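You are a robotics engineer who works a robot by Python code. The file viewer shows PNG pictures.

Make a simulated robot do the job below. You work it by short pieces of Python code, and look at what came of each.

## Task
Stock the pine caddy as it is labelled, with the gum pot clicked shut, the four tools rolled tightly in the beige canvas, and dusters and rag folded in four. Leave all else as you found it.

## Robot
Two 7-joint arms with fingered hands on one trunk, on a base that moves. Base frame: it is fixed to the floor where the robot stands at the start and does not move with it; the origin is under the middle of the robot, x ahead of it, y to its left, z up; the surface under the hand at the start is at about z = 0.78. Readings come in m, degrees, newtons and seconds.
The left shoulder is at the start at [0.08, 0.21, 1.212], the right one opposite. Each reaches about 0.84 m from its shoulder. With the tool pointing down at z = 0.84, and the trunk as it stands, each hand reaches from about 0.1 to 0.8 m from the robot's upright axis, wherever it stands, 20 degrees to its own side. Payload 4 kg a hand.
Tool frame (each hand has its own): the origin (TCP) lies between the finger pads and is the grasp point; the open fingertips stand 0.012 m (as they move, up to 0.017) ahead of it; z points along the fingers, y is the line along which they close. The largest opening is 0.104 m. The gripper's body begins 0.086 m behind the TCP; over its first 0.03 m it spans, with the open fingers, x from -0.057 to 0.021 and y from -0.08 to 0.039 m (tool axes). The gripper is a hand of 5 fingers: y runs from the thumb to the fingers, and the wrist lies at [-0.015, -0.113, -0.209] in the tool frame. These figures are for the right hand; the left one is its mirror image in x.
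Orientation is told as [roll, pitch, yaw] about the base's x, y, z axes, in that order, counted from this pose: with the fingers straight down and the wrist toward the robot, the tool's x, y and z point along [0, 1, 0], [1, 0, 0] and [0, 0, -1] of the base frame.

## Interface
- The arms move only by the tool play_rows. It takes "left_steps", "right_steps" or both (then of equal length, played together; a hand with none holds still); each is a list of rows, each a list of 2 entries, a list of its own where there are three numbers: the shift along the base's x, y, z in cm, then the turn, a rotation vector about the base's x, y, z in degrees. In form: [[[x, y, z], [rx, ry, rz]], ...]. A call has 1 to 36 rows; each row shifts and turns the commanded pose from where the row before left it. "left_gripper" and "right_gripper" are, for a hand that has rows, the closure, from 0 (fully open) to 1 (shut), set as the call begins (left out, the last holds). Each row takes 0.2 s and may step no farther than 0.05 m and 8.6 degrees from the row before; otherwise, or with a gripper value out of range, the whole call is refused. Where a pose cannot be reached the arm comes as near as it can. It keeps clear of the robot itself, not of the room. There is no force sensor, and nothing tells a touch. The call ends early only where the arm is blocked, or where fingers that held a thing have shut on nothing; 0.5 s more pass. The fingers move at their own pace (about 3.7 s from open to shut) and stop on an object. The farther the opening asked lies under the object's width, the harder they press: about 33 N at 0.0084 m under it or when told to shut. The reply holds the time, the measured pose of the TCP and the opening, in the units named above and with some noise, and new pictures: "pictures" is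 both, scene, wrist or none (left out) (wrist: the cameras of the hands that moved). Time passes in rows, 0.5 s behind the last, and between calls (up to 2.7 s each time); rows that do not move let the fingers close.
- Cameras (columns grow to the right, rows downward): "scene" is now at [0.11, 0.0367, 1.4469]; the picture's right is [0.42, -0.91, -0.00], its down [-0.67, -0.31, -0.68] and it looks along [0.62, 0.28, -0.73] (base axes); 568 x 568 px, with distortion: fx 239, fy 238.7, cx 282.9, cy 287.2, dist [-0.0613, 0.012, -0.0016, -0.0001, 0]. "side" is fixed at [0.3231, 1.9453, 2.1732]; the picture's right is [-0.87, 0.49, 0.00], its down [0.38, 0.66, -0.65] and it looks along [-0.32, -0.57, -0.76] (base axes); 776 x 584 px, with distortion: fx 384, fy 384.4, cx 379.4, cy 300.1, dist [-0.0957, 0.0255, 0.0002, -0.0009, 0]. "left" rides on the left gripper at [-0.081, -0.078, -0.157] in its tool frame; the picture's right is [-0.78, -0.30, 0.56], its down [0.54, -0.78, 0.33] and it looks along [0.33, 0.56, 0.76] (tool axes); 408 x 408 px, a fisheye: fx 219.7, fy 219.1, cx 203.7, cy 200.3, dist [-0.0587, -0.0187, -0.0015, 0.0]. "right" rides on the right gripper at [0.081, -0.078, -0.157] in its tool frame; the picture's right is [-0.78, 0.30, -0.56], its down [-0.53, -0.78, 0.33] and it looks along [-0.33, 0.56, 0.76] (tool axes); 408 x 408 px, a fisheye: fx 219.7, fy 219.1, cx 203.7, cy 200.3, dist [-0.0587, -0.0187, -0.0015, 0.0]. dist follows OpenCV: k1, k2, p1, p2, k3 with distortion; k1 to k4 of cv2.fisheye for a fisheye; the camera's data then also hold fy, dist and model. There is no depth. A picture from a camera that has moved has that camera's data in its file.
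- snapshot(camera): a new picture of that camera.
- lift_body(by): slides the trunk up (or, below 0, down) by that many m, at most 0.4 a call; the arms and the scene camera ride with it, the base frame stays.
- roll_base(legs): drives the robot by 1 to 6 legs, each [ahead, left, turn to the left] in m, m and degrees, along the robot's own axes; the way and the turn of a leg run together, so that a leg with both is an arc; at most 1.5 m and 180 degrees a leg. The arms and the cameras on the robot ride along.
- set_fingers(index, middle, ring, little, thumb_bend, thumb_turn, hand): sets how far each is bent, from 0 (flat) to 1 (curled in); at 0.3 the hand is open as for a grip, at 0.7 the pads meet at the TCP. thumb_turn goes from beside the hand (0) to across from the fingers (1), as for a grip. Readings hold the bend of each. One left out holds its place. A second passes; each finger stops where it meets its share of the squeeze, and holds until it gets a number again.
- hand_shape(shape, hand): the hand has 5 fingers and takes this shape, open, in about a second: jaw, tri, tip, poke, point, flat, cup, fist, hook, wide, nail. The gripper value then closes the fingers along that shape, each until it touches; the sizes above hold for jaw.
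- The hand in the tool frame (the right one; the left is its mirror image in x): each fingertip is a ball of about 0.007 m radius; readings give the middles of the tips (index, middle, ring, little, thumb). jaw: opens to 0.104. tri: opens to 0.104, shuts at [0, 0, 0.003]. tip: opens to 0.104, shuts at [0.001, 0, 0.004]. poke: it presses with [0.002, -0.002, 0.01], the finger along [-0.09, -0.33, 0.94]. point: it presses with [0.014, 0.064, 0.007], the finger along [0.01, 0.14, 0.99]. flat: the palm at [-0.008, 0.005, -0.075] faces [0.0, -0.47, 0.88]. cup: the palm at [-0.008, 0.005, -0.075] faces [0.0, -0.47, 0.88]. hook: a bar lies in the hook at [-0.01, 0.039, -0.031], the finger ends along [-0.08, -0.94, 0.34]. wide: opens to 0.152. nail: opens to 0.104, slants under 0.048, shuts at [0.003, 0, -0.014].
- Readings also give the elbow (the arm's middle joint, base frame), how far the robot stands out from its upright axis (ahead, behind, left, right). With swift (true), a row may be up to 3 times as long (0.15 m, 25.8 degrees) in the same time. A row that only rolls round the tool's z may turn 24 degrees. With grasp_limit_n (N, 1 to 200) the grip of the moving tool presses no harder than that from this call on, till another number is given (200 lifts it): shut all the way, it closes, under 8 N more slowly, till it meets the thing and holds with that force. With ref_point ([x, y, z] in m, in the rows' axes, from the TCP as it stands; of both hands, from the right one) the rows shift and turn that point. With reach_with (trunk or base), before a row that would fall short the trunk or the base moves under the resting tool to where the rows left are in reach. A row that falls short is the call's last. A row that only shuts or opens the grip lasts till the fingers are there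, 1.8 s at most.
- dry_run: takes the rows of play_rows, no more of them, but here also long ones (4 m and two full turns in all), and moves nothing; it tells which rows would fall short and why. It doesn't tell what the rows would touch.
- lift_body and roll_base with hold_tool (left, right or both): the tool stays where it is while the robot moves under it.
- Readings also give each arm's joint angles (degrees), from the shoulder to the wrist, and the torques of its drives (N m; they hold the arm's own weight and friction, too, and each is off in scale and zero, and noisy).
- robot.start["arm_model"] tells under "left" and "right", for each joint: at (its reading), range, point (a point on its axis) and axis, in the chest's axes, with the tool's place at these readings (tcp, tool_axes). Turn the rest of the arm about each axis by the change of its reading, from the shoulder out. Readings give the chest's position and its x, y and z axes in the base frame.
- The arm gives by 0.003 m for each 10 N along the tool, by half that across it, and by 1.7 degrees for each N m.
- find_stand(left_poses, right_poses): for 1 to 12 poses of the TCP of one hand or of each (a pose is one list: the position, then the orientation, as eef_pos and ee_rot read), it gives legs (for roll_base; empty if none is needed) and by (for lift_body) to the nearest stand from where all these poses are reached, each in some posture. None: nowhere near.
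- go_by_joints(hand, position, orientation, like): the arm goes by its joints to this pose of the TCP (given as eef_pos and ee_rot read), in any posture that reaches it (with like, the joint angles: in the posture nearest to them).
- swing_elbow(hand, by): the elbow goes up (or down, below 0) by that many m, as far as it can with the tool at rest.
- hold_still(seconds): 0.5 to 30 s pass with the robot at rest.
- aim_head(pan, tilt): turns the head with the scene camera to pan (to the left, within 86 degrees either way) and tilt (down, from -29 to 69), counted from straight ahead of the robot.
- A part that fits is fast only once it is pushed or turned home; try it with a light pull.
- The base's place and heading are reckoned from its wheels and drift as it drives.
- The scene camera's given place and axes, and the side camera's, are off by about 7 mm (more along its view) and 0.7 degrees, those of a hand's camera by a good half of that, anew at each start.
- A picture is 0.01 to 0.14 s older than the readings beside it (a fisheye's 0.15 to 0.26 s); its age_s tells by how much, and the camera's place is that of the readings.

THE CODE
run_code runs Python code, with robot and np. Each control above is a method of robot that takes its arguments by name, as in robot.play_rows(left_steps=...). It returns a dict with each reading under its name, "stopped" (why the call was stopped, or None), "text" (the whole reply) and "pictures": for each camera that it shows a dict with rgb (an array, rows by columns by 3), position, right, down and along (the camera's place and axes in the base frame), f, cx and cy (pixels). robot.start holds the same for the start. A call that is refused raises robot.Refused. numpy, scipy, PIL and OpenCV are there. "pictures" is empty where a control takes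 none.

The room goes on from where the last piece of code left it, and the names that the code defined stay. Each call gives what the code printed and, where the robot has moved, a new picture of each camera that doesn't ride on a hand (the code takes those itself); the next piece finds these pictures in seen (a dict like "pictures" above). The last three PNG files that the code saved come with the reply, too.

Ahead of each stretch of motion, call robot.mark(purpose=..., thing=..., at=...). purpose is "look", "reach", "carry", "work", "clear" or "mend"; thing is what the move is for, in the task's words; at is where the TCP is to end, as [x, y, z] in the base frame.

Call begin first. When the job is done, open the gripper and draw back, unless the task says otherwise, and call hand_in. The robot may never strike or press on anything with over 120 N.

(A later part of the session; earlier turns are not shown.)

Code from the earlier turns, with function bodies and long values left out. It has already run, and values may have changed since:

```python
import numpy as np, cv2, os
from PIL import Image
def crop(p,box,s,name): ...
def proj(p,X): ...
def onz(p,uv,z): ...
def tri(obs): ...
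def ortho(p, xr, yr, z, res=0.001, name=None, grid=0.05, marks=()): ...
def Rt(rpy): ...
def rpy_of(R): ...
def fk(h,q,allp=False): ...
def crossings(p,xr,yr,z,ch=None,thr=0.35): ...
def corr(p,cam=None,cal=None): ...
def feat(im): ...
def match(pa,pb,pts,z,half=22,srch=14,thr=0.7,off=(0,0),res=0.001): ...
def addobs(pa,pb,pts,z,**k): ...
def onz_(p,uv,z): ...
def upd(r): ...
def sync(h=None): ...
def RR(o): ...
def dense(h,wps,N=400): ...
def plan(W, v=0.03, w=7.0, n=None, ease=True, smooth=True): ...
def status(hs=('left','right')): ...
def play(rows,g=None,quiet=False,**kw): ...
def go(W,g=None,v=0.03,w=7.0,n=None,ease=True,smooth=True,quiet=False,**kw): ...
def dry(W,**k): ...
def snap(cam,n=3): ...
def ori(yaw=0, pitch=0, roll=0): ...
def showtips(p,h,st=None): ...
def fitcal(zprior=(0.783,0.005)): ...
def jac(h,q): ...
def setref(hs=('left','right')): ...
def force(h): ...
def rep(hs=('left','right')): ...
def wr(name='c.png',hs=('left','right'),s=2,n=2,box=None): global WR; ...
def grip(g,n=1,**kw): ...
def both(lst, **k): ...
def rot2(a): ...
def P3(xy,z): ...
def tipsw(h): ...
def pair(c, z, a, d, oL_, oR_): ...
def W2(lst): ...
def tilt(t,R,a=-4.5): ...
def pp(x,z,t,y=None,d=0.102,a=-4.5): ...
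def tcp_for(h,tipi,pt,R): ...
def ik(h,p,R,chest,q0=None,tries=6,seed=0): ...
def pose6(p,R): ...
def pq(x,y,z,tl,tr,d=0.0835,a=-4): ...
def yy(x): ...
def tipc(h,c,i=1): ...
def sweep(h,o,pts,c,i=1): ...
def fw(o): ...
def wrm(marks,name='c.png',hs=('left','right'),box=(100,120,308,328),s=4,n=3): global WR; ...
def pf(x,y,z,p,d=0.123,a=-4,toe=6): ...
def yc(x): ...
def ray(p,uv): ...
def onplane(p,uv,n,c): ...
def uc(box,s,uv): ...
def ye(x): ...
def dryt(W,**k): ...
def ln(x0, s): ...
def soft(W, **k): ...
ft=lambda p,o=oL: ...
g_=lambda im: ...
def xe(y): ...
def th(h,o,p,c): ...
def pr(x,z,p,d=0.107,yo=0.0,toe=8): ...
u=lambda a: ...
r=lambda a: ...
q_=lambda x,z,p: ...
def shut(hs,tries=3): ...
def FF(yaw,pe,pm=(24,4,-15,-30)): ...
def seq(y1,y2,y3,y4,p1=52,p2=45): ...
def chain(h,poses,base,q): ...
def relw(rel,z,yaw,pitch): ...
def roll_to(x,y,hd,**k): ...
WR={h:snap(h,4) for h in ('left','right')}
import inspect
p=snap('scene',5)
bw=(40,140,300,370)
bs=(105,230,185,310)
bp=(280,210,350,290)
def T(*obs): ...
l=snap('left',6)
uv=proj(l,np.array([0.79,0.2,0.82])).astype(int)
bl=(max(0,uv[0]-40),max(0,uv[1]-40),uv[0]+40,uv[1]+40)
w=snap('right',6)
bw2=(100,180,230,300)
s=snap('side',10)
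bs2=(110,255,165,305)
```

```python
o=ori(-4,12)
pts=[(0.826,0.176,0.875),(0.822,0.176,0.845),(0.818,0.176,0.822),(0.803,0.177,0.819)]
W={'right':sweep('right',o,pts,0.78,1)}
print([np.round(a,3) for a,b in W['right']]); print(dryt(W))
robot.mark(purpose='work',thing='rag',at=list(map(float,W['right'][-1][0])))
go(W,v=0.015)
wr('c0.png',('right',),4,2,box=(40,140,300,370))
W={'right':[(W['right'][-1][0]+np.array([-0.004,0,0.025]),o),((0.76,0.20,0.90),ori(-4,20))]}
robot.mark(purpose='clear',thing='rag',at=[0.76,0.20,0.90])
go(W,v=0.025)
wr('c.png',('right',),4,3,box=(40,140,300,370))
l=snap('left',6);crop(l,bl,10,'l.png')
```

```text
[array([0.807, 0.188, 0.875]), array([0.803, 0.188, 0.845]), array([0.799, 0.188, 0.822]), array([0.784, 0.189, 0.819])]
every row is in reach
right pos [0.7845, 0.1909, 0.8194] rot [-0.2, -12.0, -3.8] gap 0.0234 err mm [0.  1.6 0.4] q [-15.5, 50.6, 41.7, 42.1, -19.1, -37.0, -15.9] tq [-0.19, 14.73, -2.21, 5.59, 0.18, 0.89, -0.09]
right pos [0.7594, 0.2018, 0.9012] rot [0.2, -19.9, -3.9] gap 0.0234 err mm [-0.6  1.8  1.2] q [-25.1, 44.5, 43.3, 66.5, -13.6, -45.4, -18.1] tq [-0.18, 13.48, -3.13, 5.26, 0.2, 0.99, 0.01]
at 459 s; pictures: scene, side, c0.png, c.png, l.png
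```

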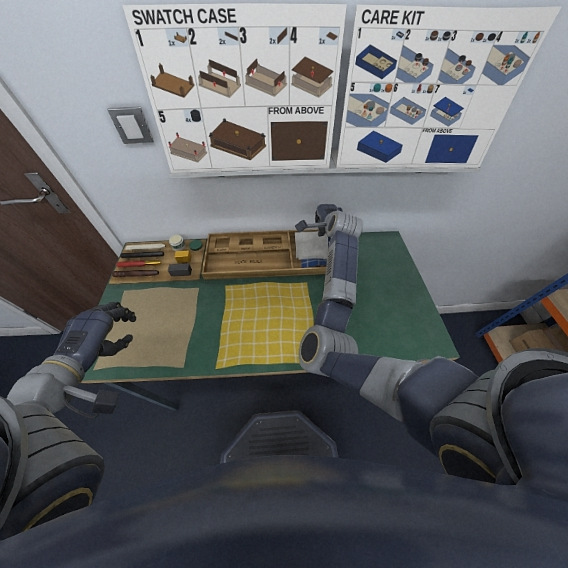

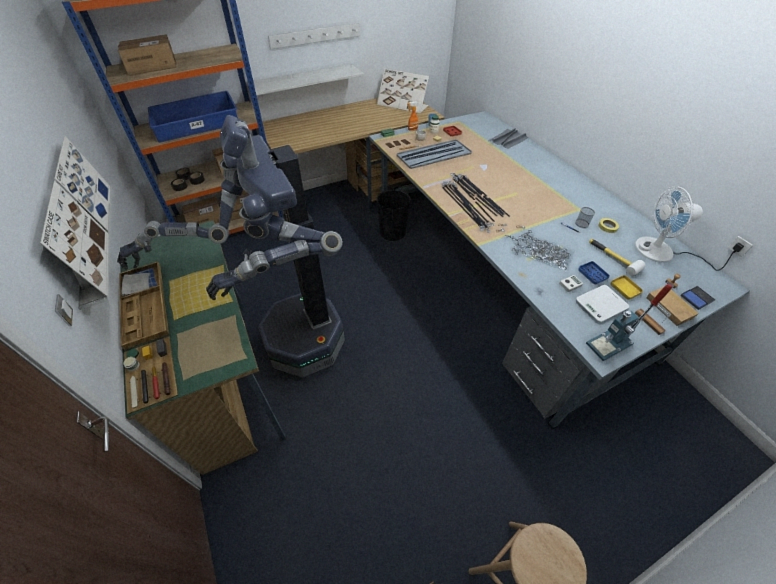

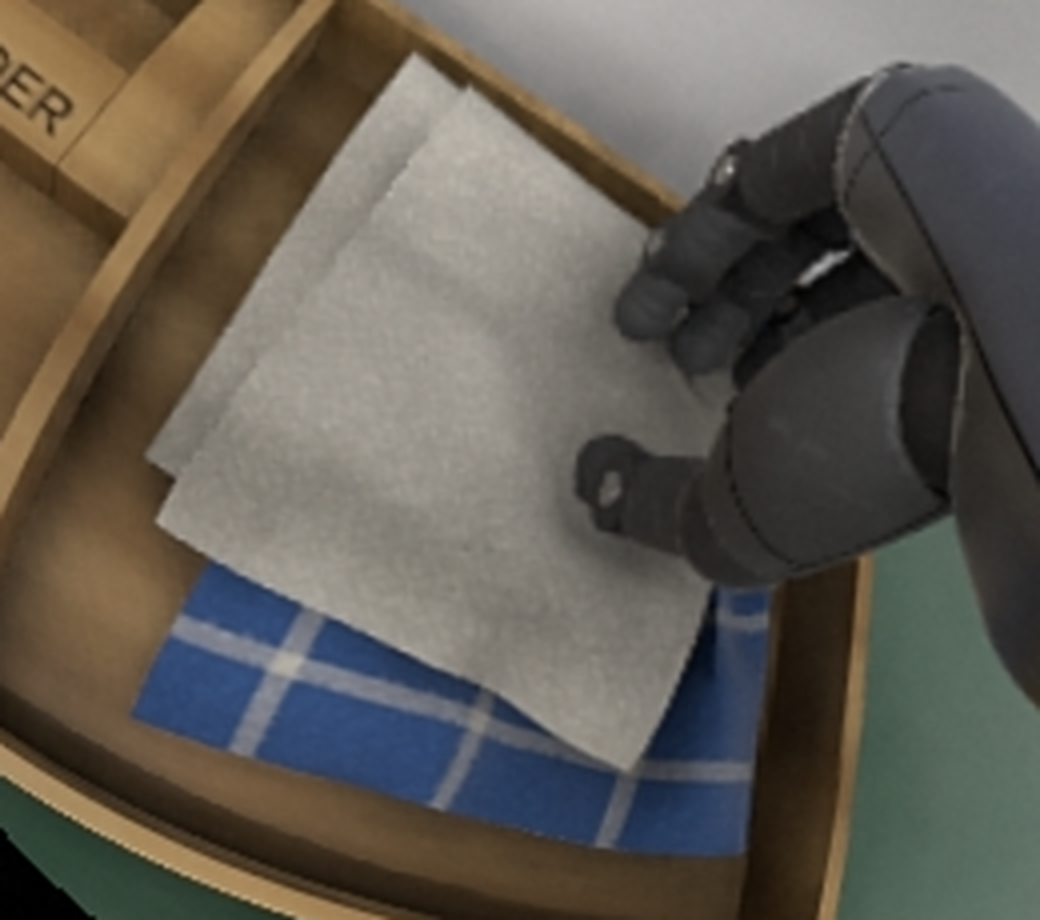

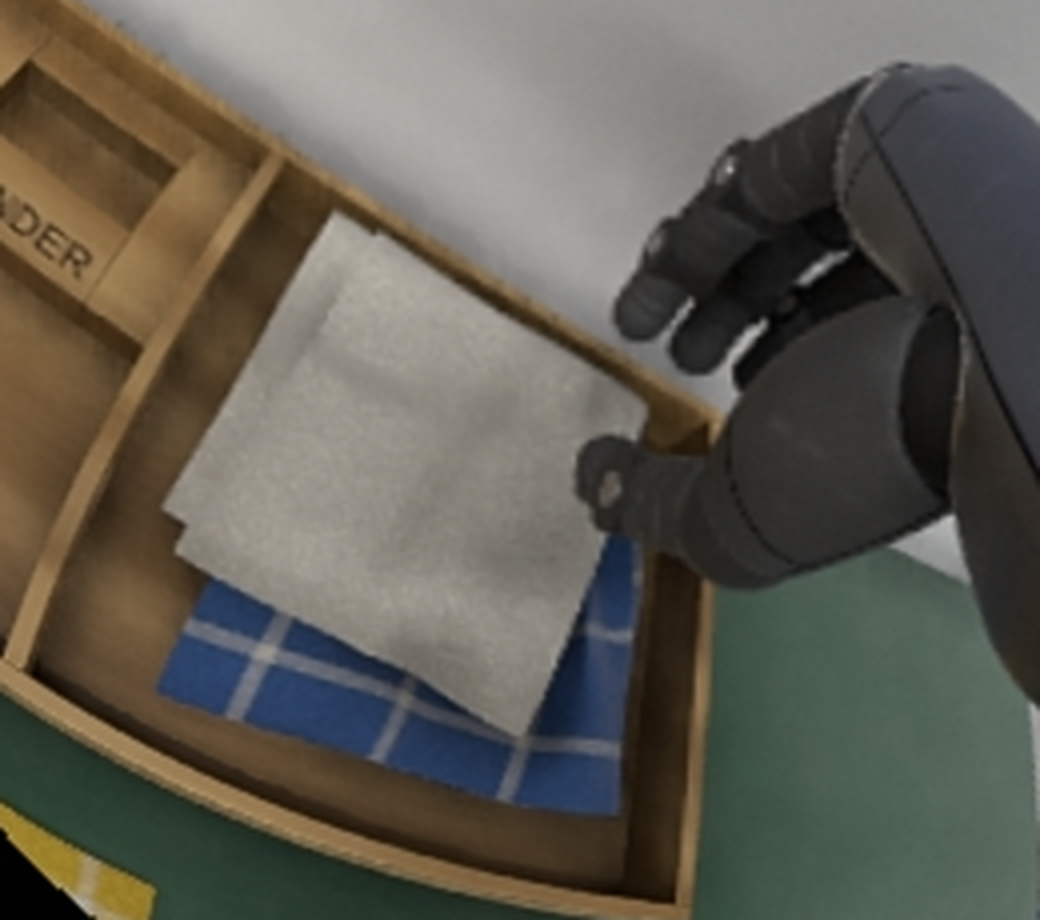

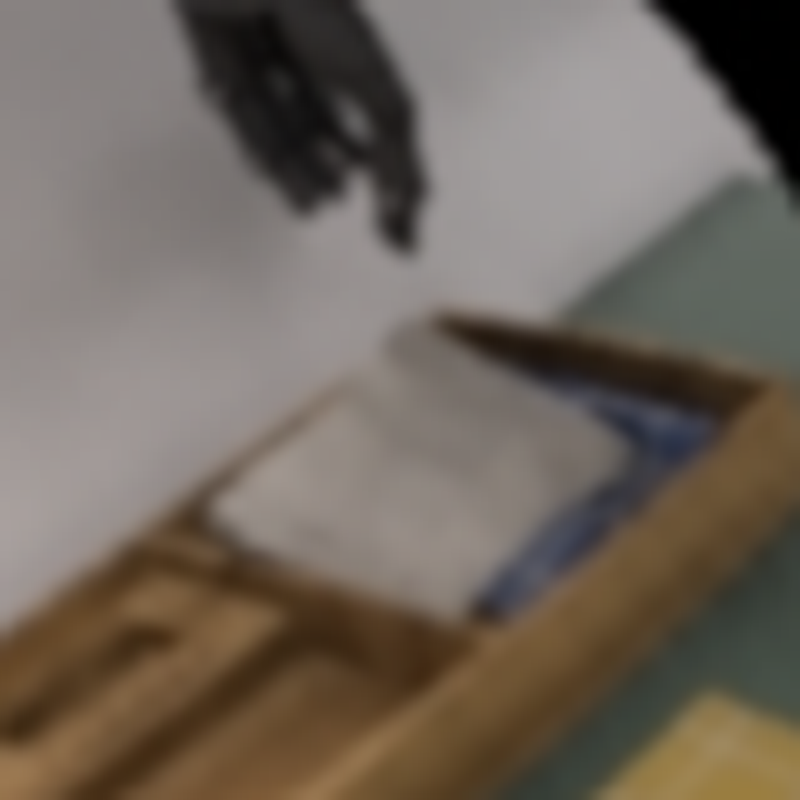

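```python
import linecache
ks=sorted([k for k in linecache.cache if str(k).startswith('code')],key=lambda k:int(k[4:]))
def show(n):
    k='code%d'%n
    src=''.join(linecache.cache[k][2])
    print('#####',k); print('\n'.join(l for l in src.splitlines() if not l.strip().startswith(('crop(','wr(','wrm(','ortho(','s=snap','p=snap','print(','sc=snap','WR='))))
idx=[int(k[4:]) for k in ks if 'robot.' in ''.join(linecache.cache[k][2]) or 'go(' in ''.join(linecache.cache[k][2])]
print(idx)
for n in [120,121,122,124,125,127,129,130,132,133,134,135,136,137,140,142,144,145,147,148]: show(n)
```

```text
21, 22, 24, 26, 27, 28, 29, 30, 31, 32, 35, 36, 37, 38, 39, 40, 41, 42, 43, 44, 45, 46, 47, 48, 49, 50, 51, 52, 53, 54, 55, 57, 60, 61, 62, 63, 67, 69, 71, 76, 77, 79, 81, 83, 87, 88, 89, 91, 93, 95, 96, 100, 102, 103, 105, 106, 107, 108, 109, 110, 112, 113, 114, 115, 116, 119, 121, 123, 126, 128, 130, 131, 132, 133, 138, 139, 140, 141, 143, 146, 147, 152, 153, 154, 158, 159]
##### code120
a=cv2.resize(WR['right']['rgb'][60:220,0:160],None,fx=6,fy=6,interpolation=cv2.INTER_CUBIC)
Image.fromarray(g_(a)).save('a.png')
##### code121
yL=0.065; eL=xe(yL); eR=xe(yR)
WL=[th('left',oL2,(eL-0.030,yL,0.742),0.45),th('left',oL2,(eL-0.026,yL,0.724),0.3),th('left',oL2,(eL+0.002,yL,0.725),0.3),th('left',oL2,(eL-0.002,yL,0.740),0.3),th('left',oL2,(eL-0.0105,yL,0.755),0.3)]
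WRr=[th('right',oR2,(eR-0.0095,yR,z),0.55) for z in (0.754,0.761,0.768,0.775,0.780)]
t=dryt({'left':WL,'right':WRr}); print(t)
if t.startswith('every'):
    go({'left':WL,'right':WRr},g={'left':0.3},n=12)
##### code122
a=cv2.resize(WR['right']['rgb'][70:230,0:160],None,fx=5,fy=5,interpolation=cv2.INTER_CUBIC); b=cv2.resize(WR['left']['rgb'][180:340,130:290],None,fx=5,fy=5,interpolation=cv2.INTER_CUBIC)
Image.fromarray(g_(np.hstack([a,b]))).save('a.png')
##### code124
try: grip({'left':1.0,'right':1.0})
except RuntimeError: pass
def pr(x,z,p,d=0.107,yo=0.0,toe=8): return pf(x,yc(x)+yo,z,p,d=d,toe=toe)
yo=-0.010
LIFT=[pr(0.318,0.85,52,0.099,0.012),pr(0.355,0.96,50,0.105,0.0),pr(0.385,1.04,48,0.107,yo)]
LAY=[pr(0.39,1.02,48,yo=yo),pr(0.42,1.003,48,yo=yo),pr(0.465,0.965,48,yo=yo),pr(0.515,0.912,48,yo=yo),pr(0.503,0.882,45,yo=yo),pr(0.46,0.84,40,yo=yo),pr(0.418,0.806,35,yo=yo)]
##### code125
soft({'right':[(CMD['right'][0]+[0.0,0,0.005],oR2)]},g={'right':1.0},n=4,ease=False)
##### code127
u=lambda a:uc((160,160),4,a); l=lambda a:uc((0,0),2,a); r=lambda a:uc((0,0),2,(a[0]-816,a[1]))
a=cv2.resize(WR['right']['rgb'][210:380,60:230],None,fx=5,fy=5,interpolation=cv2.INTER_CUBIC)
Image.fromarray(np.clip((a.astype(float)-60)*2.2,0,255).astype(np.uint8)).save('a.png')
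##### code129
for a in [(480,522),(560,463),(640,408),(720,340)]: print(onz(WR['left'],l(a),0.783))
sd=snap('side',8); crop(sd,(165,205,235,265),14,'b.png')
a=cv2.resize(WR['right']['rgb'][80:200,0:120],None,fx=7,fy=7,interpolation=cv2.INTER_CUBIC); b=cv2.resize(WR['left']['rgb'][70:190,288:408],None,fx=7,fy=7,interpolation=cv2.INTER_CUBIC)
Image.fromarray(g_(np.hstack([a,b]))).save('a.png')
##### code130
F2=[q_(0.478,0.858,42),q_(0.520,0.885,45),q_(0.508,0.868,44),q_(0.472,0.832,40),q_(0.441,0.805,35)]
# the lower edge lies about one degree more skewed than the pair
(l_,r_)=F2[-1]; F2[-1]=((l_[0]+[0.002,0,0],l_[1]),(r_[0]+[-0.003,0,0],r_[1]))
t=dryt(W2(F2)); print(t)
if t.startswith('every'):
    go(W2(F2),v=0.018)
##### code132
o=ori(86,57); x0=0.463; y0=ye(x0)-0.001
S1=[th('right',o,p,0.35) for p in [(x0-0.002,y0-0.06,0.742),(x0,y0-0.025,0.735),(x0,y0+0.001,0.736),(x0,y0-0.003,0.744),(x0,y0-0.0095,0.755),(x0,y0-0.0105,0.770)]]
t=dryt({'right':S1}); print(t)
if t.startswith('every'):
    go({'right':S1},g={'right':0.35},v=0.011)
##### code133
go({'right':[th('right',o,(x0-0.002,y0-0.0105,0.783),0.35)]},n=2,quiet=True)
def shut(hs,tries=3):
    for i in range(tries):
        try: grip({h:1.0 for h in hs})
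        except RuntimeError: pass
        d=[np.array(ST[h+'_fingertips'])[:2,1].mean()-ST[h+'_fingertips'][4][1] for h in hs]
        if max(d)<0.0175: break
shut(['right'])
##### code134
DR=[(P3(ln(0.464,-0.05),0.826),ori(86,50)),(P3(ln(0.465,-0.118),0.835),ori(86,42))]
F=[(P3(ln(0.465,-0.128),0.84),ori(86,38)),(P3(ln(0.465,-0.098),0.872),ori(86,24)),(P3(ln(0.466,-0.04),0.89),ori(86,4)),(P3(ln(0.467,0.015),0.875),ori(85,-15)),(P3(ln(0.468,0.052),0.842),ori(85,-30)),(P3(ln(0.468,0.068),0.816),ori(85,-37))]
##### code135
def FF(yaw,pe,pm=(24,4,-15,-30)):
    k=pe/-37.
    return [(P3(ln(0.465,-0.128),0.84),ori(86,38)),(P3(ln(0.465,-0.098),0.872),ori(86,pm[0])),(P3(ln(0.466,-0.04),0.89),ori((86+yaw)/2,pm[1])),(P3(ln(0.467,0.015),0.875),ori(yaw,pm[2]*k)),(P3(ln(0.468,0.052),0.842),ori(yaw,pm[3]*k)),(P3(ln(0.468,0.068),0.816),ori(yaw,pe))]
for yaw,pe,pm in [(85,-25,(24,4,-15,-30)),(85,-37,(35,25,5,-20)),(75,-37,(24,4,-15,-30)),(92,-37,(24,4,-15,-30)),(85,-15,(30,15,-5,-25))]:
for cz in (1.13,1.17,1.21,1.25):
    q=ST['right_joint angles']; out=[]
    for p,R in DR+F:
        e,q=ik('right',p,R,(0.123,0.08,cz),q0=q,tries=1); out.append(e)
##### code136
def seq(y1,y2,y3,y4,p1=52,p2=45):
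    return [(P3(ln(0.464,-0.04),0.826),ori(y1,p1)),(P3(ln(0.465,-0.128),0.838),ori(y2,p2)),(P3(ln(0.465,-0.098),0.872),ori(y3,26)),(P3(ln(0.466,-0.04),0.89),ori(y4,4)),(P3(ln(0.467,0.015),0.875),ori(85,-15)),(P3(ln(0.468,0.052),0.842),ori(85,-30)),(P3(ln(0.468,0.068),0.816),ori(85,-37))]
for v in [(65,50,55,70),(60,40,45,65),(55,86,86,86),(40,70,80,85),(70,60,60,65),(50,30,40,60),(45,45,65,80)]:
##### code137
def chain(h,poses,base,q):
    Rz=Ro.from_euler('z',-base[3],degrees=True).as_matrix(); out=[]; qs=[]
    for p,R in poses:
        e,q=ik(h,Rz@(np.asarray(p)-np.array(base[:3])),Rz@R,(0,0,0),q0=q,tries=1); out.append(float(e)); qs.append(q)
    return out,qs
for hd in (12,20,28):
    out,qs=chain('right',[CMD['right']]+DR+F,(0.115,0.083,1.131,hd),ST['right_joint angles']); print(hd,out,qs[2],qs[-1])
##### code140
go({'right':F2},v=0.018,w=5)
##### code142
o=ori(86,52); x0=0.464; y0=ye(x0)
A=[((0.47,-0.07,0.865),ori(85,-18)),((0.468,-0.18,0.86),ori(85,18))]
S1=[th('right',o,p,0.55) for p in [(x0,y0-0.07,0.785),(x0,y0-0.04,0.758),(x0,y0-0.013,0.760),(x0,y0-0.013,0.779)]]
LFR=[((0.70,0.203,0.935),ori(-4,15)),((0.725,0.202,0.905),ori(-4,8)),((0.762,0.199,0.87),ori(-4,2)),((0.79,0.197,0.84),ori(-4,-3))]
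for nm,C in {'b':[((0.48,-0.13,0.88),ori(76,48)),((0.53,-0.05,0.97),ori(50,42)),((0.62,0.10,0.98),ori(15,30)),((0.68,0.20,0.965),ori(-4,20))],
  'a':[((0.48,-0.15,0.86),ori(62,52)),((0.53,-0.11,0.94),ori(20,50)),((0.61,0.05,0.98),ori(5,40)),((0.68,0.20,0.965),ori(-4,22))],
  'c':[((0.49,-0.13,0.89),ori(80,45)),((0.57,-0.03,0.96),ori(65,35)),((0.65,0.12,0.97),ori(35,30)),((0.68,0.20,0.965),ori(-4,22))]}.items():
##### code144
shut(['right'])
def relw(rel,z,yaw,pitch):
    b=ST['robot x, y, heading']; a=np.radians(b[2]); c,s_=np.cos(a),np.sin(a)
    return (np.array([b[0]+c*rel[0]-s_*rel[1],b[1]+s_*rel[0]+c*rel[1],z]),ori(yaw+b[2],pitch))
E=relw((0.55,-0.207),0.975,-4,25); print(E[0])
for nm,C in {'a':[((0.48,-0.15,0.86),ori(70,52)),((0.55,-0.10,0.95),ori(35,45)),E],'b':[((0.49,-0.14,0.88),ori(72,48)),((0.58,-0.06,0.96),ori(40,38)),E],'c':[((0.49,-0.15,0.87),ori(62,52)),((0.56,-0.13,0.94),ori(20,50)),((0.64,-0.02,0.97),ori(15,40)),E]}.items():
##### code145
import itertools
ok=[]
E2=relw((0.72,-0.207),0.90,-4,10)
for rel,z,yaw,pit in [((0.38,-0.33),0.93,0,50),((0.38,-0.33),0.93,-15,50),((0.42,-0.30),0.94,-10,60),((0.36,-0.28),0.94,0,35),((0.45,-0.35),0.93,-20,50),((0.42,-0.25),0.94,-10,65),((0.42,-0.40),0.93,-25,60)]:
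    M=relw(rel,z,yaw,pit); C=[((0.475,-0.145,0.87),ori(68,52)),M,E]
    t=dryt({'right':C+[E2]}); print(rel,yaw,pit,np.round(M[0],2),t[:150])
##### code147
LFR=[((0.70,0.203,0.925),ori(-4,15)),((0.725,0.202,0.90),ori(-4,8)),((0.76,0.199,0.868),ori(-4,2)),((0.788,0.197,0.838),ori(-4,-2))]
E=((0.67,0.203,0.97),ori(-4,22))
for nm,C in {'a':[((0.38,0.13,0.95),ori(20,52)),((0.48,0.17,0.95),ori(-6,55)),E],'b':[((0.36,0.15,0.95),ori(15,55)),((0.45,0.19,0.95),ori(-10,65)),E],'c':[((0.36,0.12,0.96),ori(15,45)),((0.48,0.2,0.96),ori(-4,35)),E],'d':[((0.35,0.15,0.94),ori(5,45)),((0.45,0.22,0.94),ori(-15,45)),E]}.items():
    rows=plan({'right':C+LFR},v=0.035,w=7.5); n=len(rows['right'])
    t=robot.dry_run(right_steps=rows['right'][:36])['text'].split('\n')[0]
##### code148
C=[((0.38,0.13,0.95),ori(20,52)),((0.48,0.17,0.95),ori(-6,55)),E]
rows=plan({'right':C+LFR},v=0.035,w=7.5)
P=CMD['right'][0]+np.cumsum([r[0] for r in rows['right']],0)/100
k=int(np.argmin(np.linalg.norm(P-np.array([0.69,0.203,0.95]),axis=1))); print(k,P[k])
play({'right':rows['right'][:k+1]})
at 459 s; pictures: none, as the robot has not moved
```

```python
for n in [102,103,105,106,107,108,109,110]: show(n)
sc=snap('scene',5); ortho(sc,(0.28,0.70),(0.2,0.66),0.783,res=0.0005,name='a.png',grid=0.02)
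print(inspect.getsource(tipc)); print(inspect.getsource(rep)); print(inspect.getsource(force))
```

```text
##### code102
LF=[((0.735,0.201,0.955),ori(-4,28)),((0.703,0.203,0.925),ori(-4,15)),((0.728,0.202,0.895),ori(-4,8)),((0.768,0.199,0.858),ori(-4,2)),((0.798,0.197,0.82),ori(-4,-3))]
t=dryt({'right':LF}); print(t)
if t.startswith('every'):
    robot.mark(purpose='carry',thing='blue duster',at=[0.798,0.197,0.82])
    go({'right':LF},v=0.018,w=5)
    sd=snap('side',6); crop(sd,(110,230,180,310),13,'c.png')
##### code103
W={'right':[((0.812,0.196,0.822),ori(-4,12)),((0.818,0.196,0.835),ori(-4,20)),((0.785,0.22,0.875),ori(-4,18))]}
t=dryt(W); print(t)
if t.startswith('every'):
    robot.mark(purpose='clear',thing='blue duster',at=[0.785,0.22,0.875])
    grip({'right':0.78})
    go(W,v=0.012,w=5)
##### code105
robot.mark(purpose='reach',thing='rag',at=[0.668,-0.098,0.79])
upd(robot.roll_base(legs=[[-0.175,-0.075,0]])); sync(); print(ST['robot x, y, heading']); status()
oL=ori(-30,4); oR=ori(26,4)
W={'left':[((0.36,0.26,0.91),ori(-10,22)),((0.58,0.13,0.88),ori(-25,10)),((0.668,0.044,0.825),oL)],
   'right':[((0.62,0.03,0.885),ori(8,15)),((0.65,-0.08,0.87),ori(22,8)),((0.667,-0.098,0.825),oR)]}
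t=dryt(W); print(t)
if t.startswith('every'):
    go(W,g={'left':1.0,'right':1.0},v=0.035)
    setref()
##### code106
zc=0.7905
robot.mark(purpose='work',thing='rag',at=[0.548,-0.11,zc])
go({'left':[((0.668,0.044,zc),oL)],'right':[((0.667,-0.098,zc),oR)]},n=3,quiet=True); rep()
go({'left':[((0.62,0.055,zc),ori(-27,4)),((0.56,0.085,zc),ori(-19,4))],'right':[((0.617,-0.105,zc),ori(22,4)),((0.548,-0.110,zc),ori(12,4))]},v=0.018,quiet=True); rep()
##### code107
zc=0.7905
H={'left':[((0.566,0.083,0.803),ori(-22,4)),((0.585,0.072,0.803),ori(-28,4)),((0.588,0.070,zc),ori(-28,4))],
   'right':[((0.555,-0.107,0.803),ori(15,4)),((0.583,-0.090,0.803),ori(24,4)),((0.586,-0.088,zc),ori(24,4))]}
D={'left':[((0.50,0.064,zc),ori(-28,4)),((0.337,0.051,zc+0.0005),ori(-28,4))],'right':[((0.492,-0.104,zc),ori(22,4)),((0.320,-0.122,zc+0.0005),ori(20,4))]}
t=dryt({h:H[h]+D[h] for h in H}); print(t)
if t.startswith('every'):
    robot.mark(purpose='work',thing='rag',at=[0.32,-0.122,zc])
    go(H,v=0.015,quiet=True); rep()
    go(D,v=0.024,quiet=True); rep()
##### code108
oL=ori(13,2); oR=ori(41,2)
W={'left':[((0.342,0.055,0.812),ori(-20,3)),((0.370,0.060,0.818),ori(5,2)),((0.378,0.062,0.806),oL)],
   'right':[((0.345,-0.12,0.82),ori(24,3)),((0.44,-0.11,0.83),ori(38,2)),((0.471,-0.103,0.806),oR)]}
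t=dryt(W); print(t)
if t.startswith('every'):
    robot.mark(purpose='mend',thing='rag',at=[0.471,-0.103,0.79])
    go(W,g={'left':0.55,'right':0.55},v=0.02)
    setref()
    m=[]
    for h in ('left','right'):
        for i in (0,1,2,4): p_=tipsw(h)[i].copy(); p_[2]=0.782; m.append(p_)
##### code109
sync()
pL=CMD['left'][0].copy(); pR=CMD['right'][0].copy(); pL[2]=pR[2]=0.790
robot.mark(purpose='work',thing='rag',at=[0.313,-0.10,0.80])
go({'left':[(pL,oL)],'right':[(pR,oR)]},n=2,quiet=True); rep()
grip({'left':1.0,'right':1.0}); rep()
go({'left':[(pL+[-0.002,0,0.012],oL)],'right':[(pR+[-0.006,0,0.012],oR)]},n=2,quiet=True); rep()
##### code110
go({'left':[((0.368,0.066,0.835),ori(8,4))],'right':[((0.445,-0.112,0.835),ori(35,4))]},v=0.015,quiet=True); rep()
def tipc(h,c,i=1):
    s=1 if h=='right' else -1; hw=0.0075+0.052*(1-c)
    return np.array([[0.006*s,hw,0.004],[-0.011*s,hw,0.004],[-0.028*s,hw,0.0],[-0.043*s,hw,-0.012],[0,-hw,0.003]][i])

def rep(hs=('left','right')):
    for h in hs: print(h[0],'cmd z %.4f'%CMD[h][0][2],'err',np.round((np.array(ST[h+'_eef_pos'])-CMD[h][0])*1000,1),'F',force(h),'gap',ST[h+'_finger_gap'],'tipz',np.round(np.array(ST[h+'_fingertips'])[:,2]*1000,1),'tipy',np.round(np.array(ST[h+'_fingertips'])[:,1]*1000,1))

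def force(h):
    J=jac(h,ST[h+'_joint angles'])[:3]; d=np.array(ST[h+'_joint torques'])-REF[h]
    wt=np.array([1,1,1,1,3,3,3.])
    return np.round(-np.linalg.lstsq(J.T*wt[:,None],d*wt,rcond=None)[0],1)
at 459 s; pictures: a.png
```

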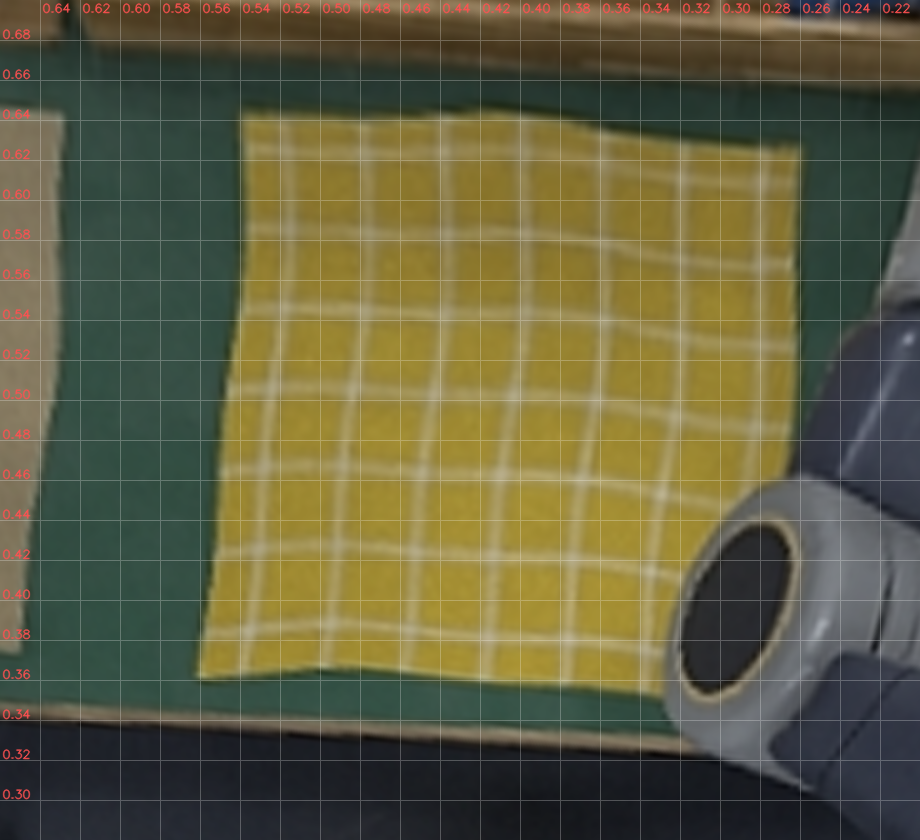

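```python
robot.mark(purpose='reach',thing='yellow duster',at=[0.37,0.315,0.77])
roll_to(-0.025,0.445,-4); status()
def xe2(y): return 0.325+0.064*(y-0.28)
oL=ori(-8,25); oR=ori(0,25)
yL,yR=0.527,0.312
A={'left':[((0.33,0.62,0.93),ori(-8,28))]+sweep('left',oL,[(xe2(yL)+0.085,yL,0.83)],0.0),
   'right':[((0.52,0.28,0.91),ori(-2,22))]+sweep('right',oR,[(xe2(yR)+0.085,yR,0.86)],0.0)}
A['left'].append(sweep('left',oL,[(xe2(yL)+0.082,yL,0.812)],0.0)[0]); A['right'].append(sweep('right',oR,[(xe2(yR)+0.082,yR,0.812)],0.0)[0])
for h in A: print([np.round(a,3) for a,b in A[h]], 'thumb',np.round(A[h][-1][0]+A[h][-1][1]@tipc(h,0,4),3))
print(dryt(A))
sc=snap('scene',5); ortho(sc,(0.28,0.70),(0.2,0.66),0.783,res=0.0005,name='a.png',grid=0.02)
```

```text
None [-0.0232, 0.4425, -4.0]
left pos [0.3328, 0.7177, 0.9908] rot [0.0, -29.7, -9.5] gap 0.0266 err mm [0. 0. 0.] q [-31.5, -66.1, 58.6, 140.8, 65.6, -24.7, -15.6] tq [-0.51, -5.57, 2.85, 4.27, 0.1, 1.17, 0.03]
right pos [0.6771, 0.2086, 0.9005] rot [0.2, -19.7, -5.7] gap 0.0234 err mm [0. 0. 0.] q [-25.0, 44.6, 43.3, 66.2, -13.7, -45.3, -18.1] tq [0.58, 13.92, -3.06, 5.51, 0.19, 1.21, -0.09]
[array([0.33, 0.62, 0.93]), array([0.369, 0.524, 0.808]), array([0.366, 0.524, 0.79 ])] thumb [0.314 0.531 0.763]
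[array([0.52, 0.28, 0.91]), array([0.356, 0.323, 0.838]), array([0.353, 0.323, 0.79 ])] thumb [0.301 0.323 0.763]
every row is in reach
at 460 s; pictures: scene, side, a.png
```

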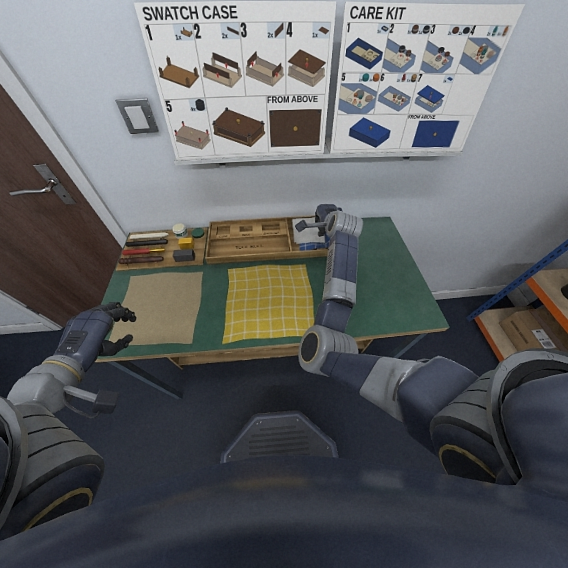

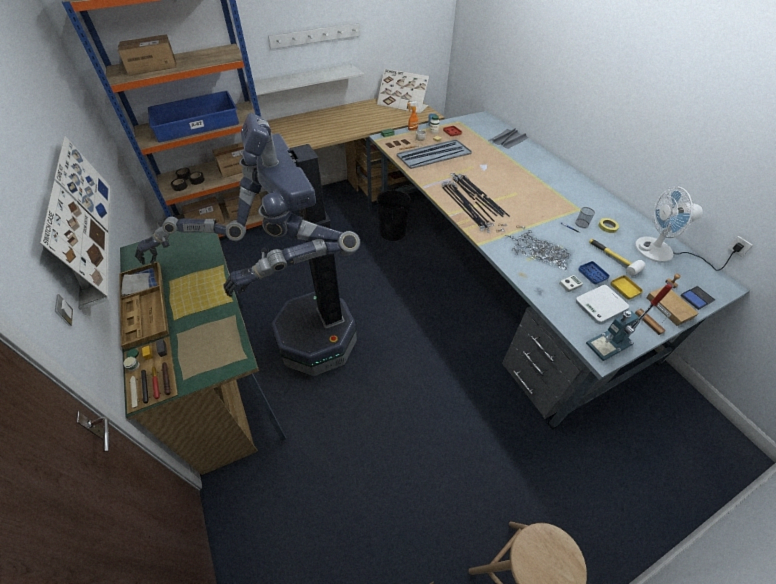

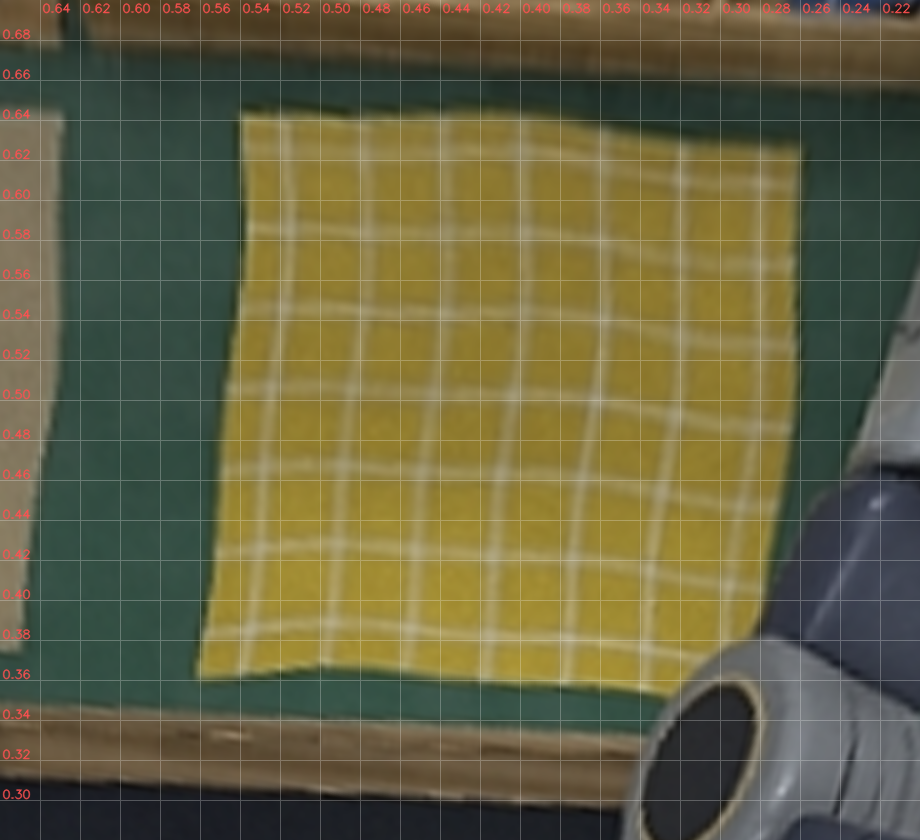

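```python
def xe2(y): return 0.329+0.055*(y-0.28)
go(A,g={'left':0.0,'right':0.0},v=0.032)
setref()
for h in ('left','right'): print(np.round(tipsw(h),3))
m=[P3(tipsw(h)[i][:2],0.783) for h in ('left','right') for i in (0,1,2)]
wr('c.png')
sc=snap('scene',4); ortho(sc,(0.24,0.70),(0.2,0.66),0.783,res=0.0005,name='a.png',grid=0.02,marks=m)
Image.fromarray(np.hstack([ortho(WR['left'],(0.28,0.5),(0.42,0.64),0.783,0.0004,grid=0.02,marks=m),ortho(WR['right'],(0.28,0.5),(0.22,0.44),0.783,0.0004,grid=0.02,marks=m)])).save('b.png')
```

```text
left pos [0.3652, 0.5226, 0.7911] rot [0.2, -24.8, -8.0] gap 0.099 err mm [-1.  -1.2  0.6] q [24.2, -37.9, -26.9, 110.4, -9.7, -14.4, -7.9] tq [-0.17, -2.33, -1.35, 6.76, 0.08, 1.27, -0.01]
right pos [0.3533, 0.3234, 0.7908] rot [-0.2, -25.3, -0.1] gap 0.0972 err mm [-0.1  0.4  0.3] q [-62.1, -28.7, 13.0, 109.2, -53.9, -47.1, 75.3] tq [-0.17, -0.34, 0.7, 5.95, -0.88, 0.2, -0.05]
[[0.417 0.509 0.813]
 [0.42  0.526 0.812]
 [0.422 0.542 0.816]
 [0.414 0.559 0.832]
 [0.313 0.53  0.765]]
[[0.404 0.329 0.811]
 [0.409 0.312 0.812]
 [0.407 0.295 0.817]
 [0.397 0.28  0.832]
 [0.299 0.324 0.765]]
at 471 s; pictures: scene, side, c.png, a.png, b.png
```

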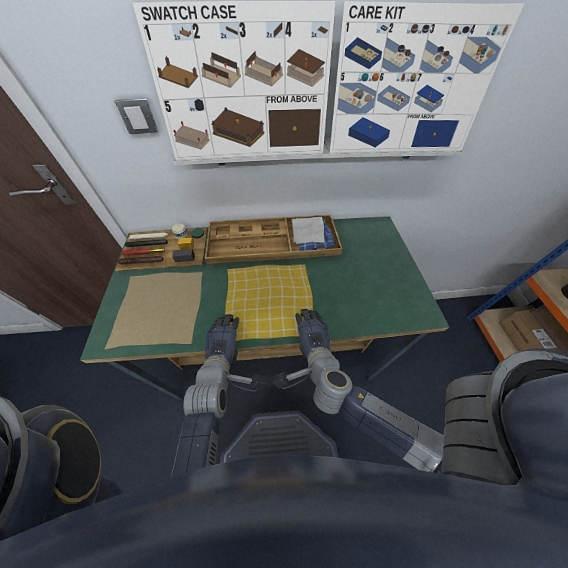

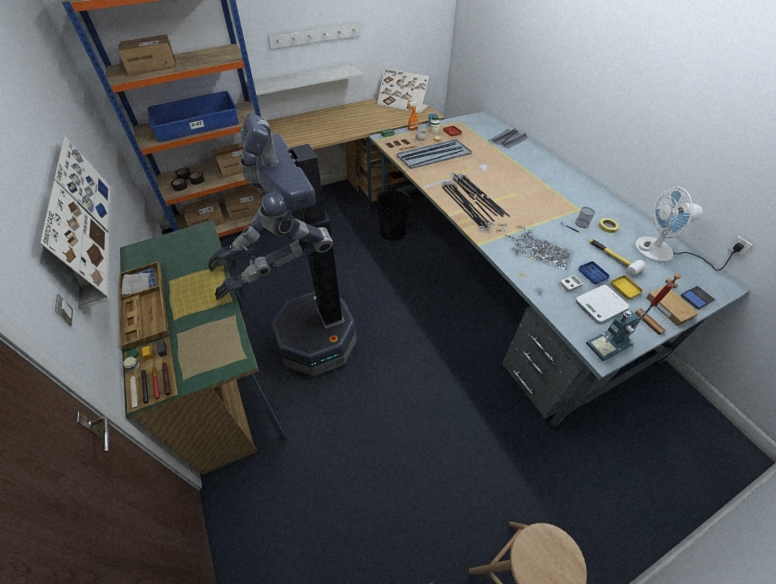

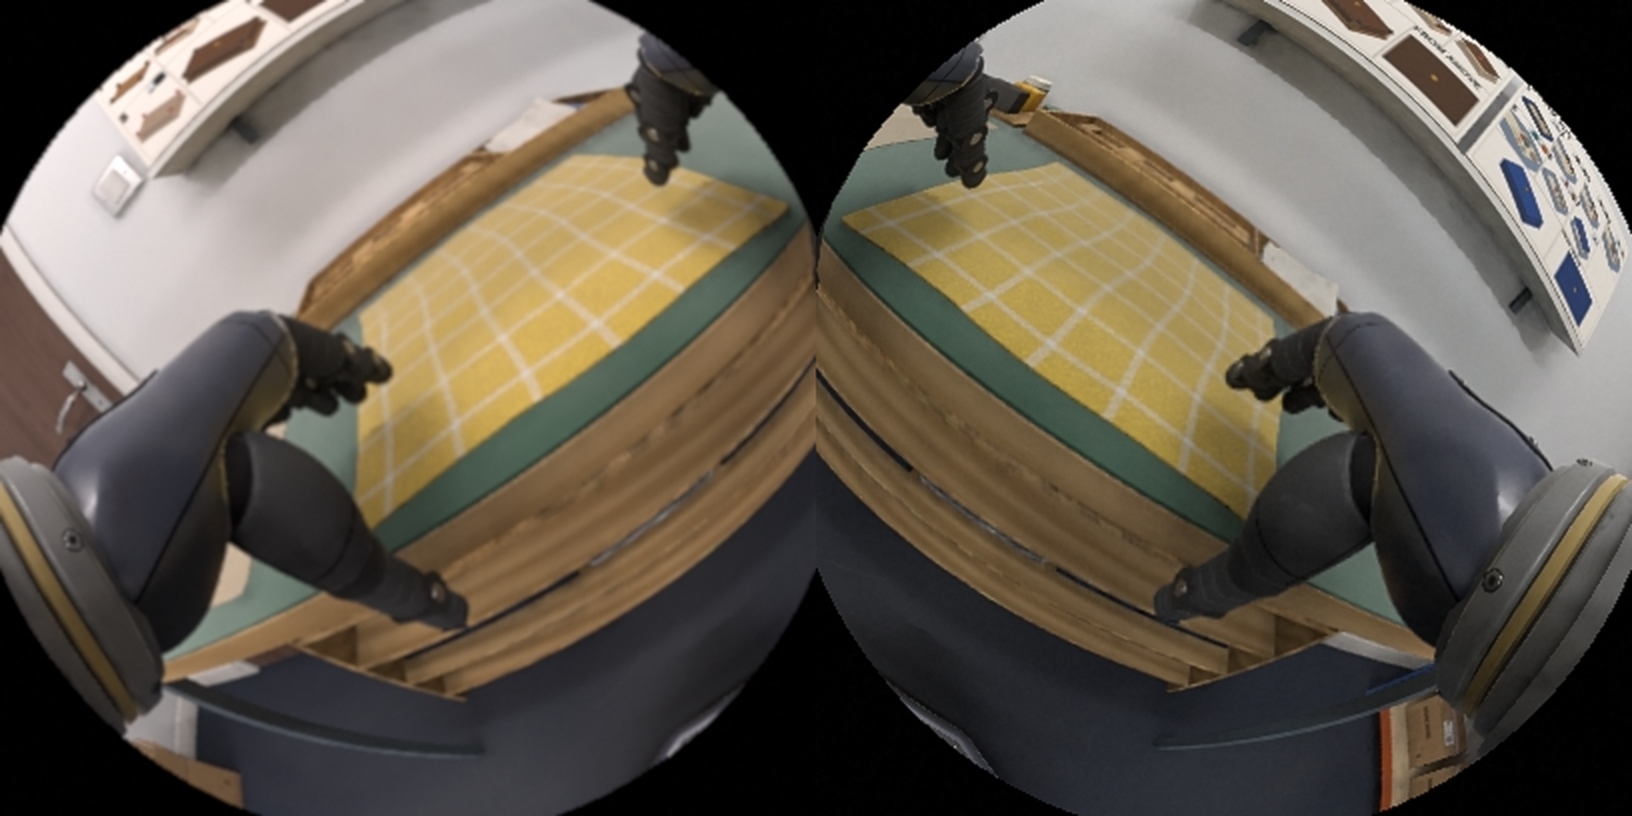

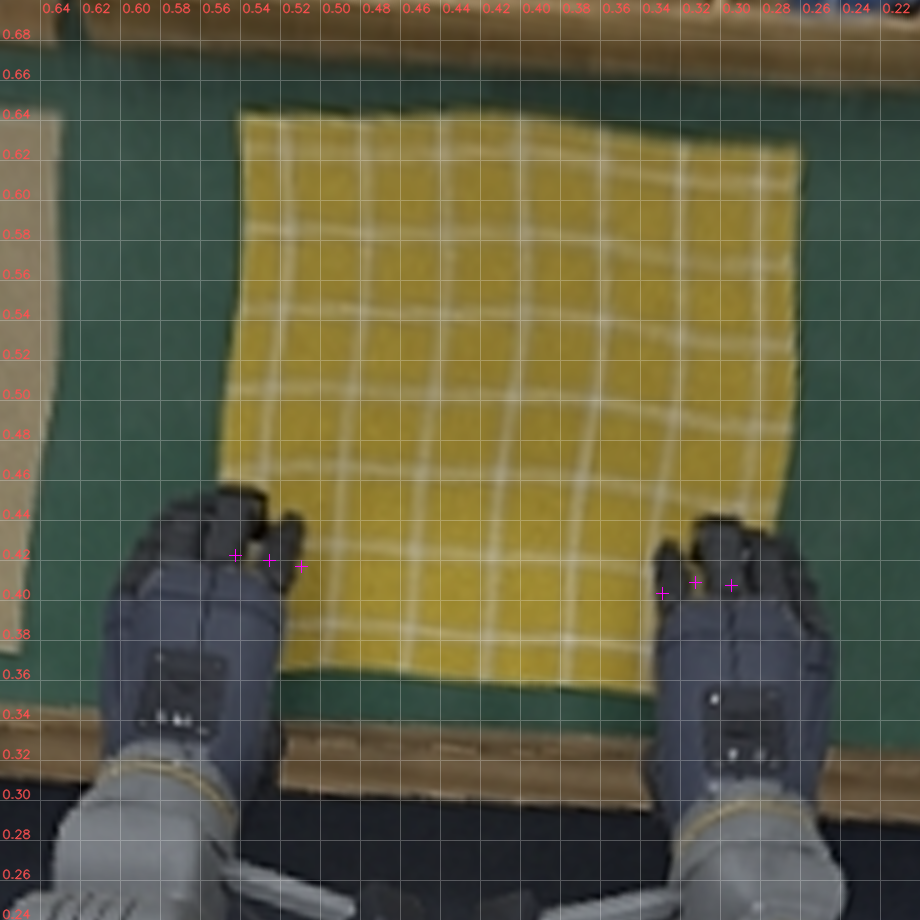

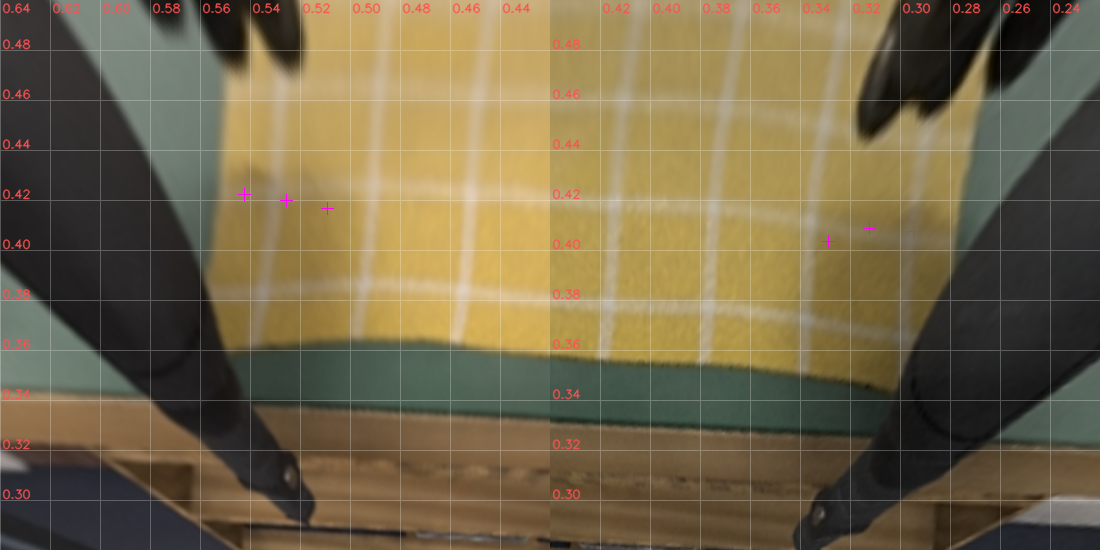

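```python
def xe2(y): return 0.327+0.054*(y-0.28)
zt=0.7878
def two(xo,z): return {'left':sweep('left',oL,[(xe2(yL)+xo,yL+(0.082-xo)*0.06,z)],0.0),'right':sweep('right',oR,[(xe2(yR)+xo,yR+(0.082-xo)*0.06,z)],0.0)}
robot.mark(purpose='work',thing='yellow duster',at=list(map(float,two(0.025,zt)['right'][0][0])))
go(two(0.083,zt),n=3,quiet=True); rep()
go(two(0.028,zt),n=6,quiet=True); rep()
wr('c.png')
m=[P3(tipsw(h)[i][:2],0.783) for h in ('left','right') for i in (0,1,2)]
sc=snap('scene',4); ortho(sc,(0.24,0.70),(0.2,0.66),0.783,res=0.0005,name='a.png',grid=0.02,marks=m)
```

```text
l cmd z 0.7663 err [-0.5 -0.9  0.7] F [-0.3  0.2  0.3] gap 0.099 tipz [  2.1   3.9   0.2 -18.8   1.9] tipy [ 57.5  57.6  59.4  56.9 -59.3]
r cmd z 0.7663 err [-0.   1.1  0.8] F [ 1.3  0.6 -0.9] gap 0.0972 tipz [  2.6   4.4  -0.3 -18.7   0. ] tipy [ 56.7  59.3  60.1  57.3 -60.3]
l cmd z 0.7663 err [-0.7 -0.4  1. ] F [ 3.5 -0.5 -1.6] gap 0.099 tipz [  2.1   3.6   0.2 -18.8   1.9] tipy [ 57.5  58.5  59.4  56.9 -59.3]
r cmd z 0.7663 err [-1.1  0.6  1. ] F [ 1.4  1.1 -0.7] gap 0.0972 tipz [  2.6   4.4  -0.3 -18.7   0. ] tipy [ 56.7  59.3  60.1  57.3 -60.3]
at 483 s; pictures: scene, side, c.png, a.png
```

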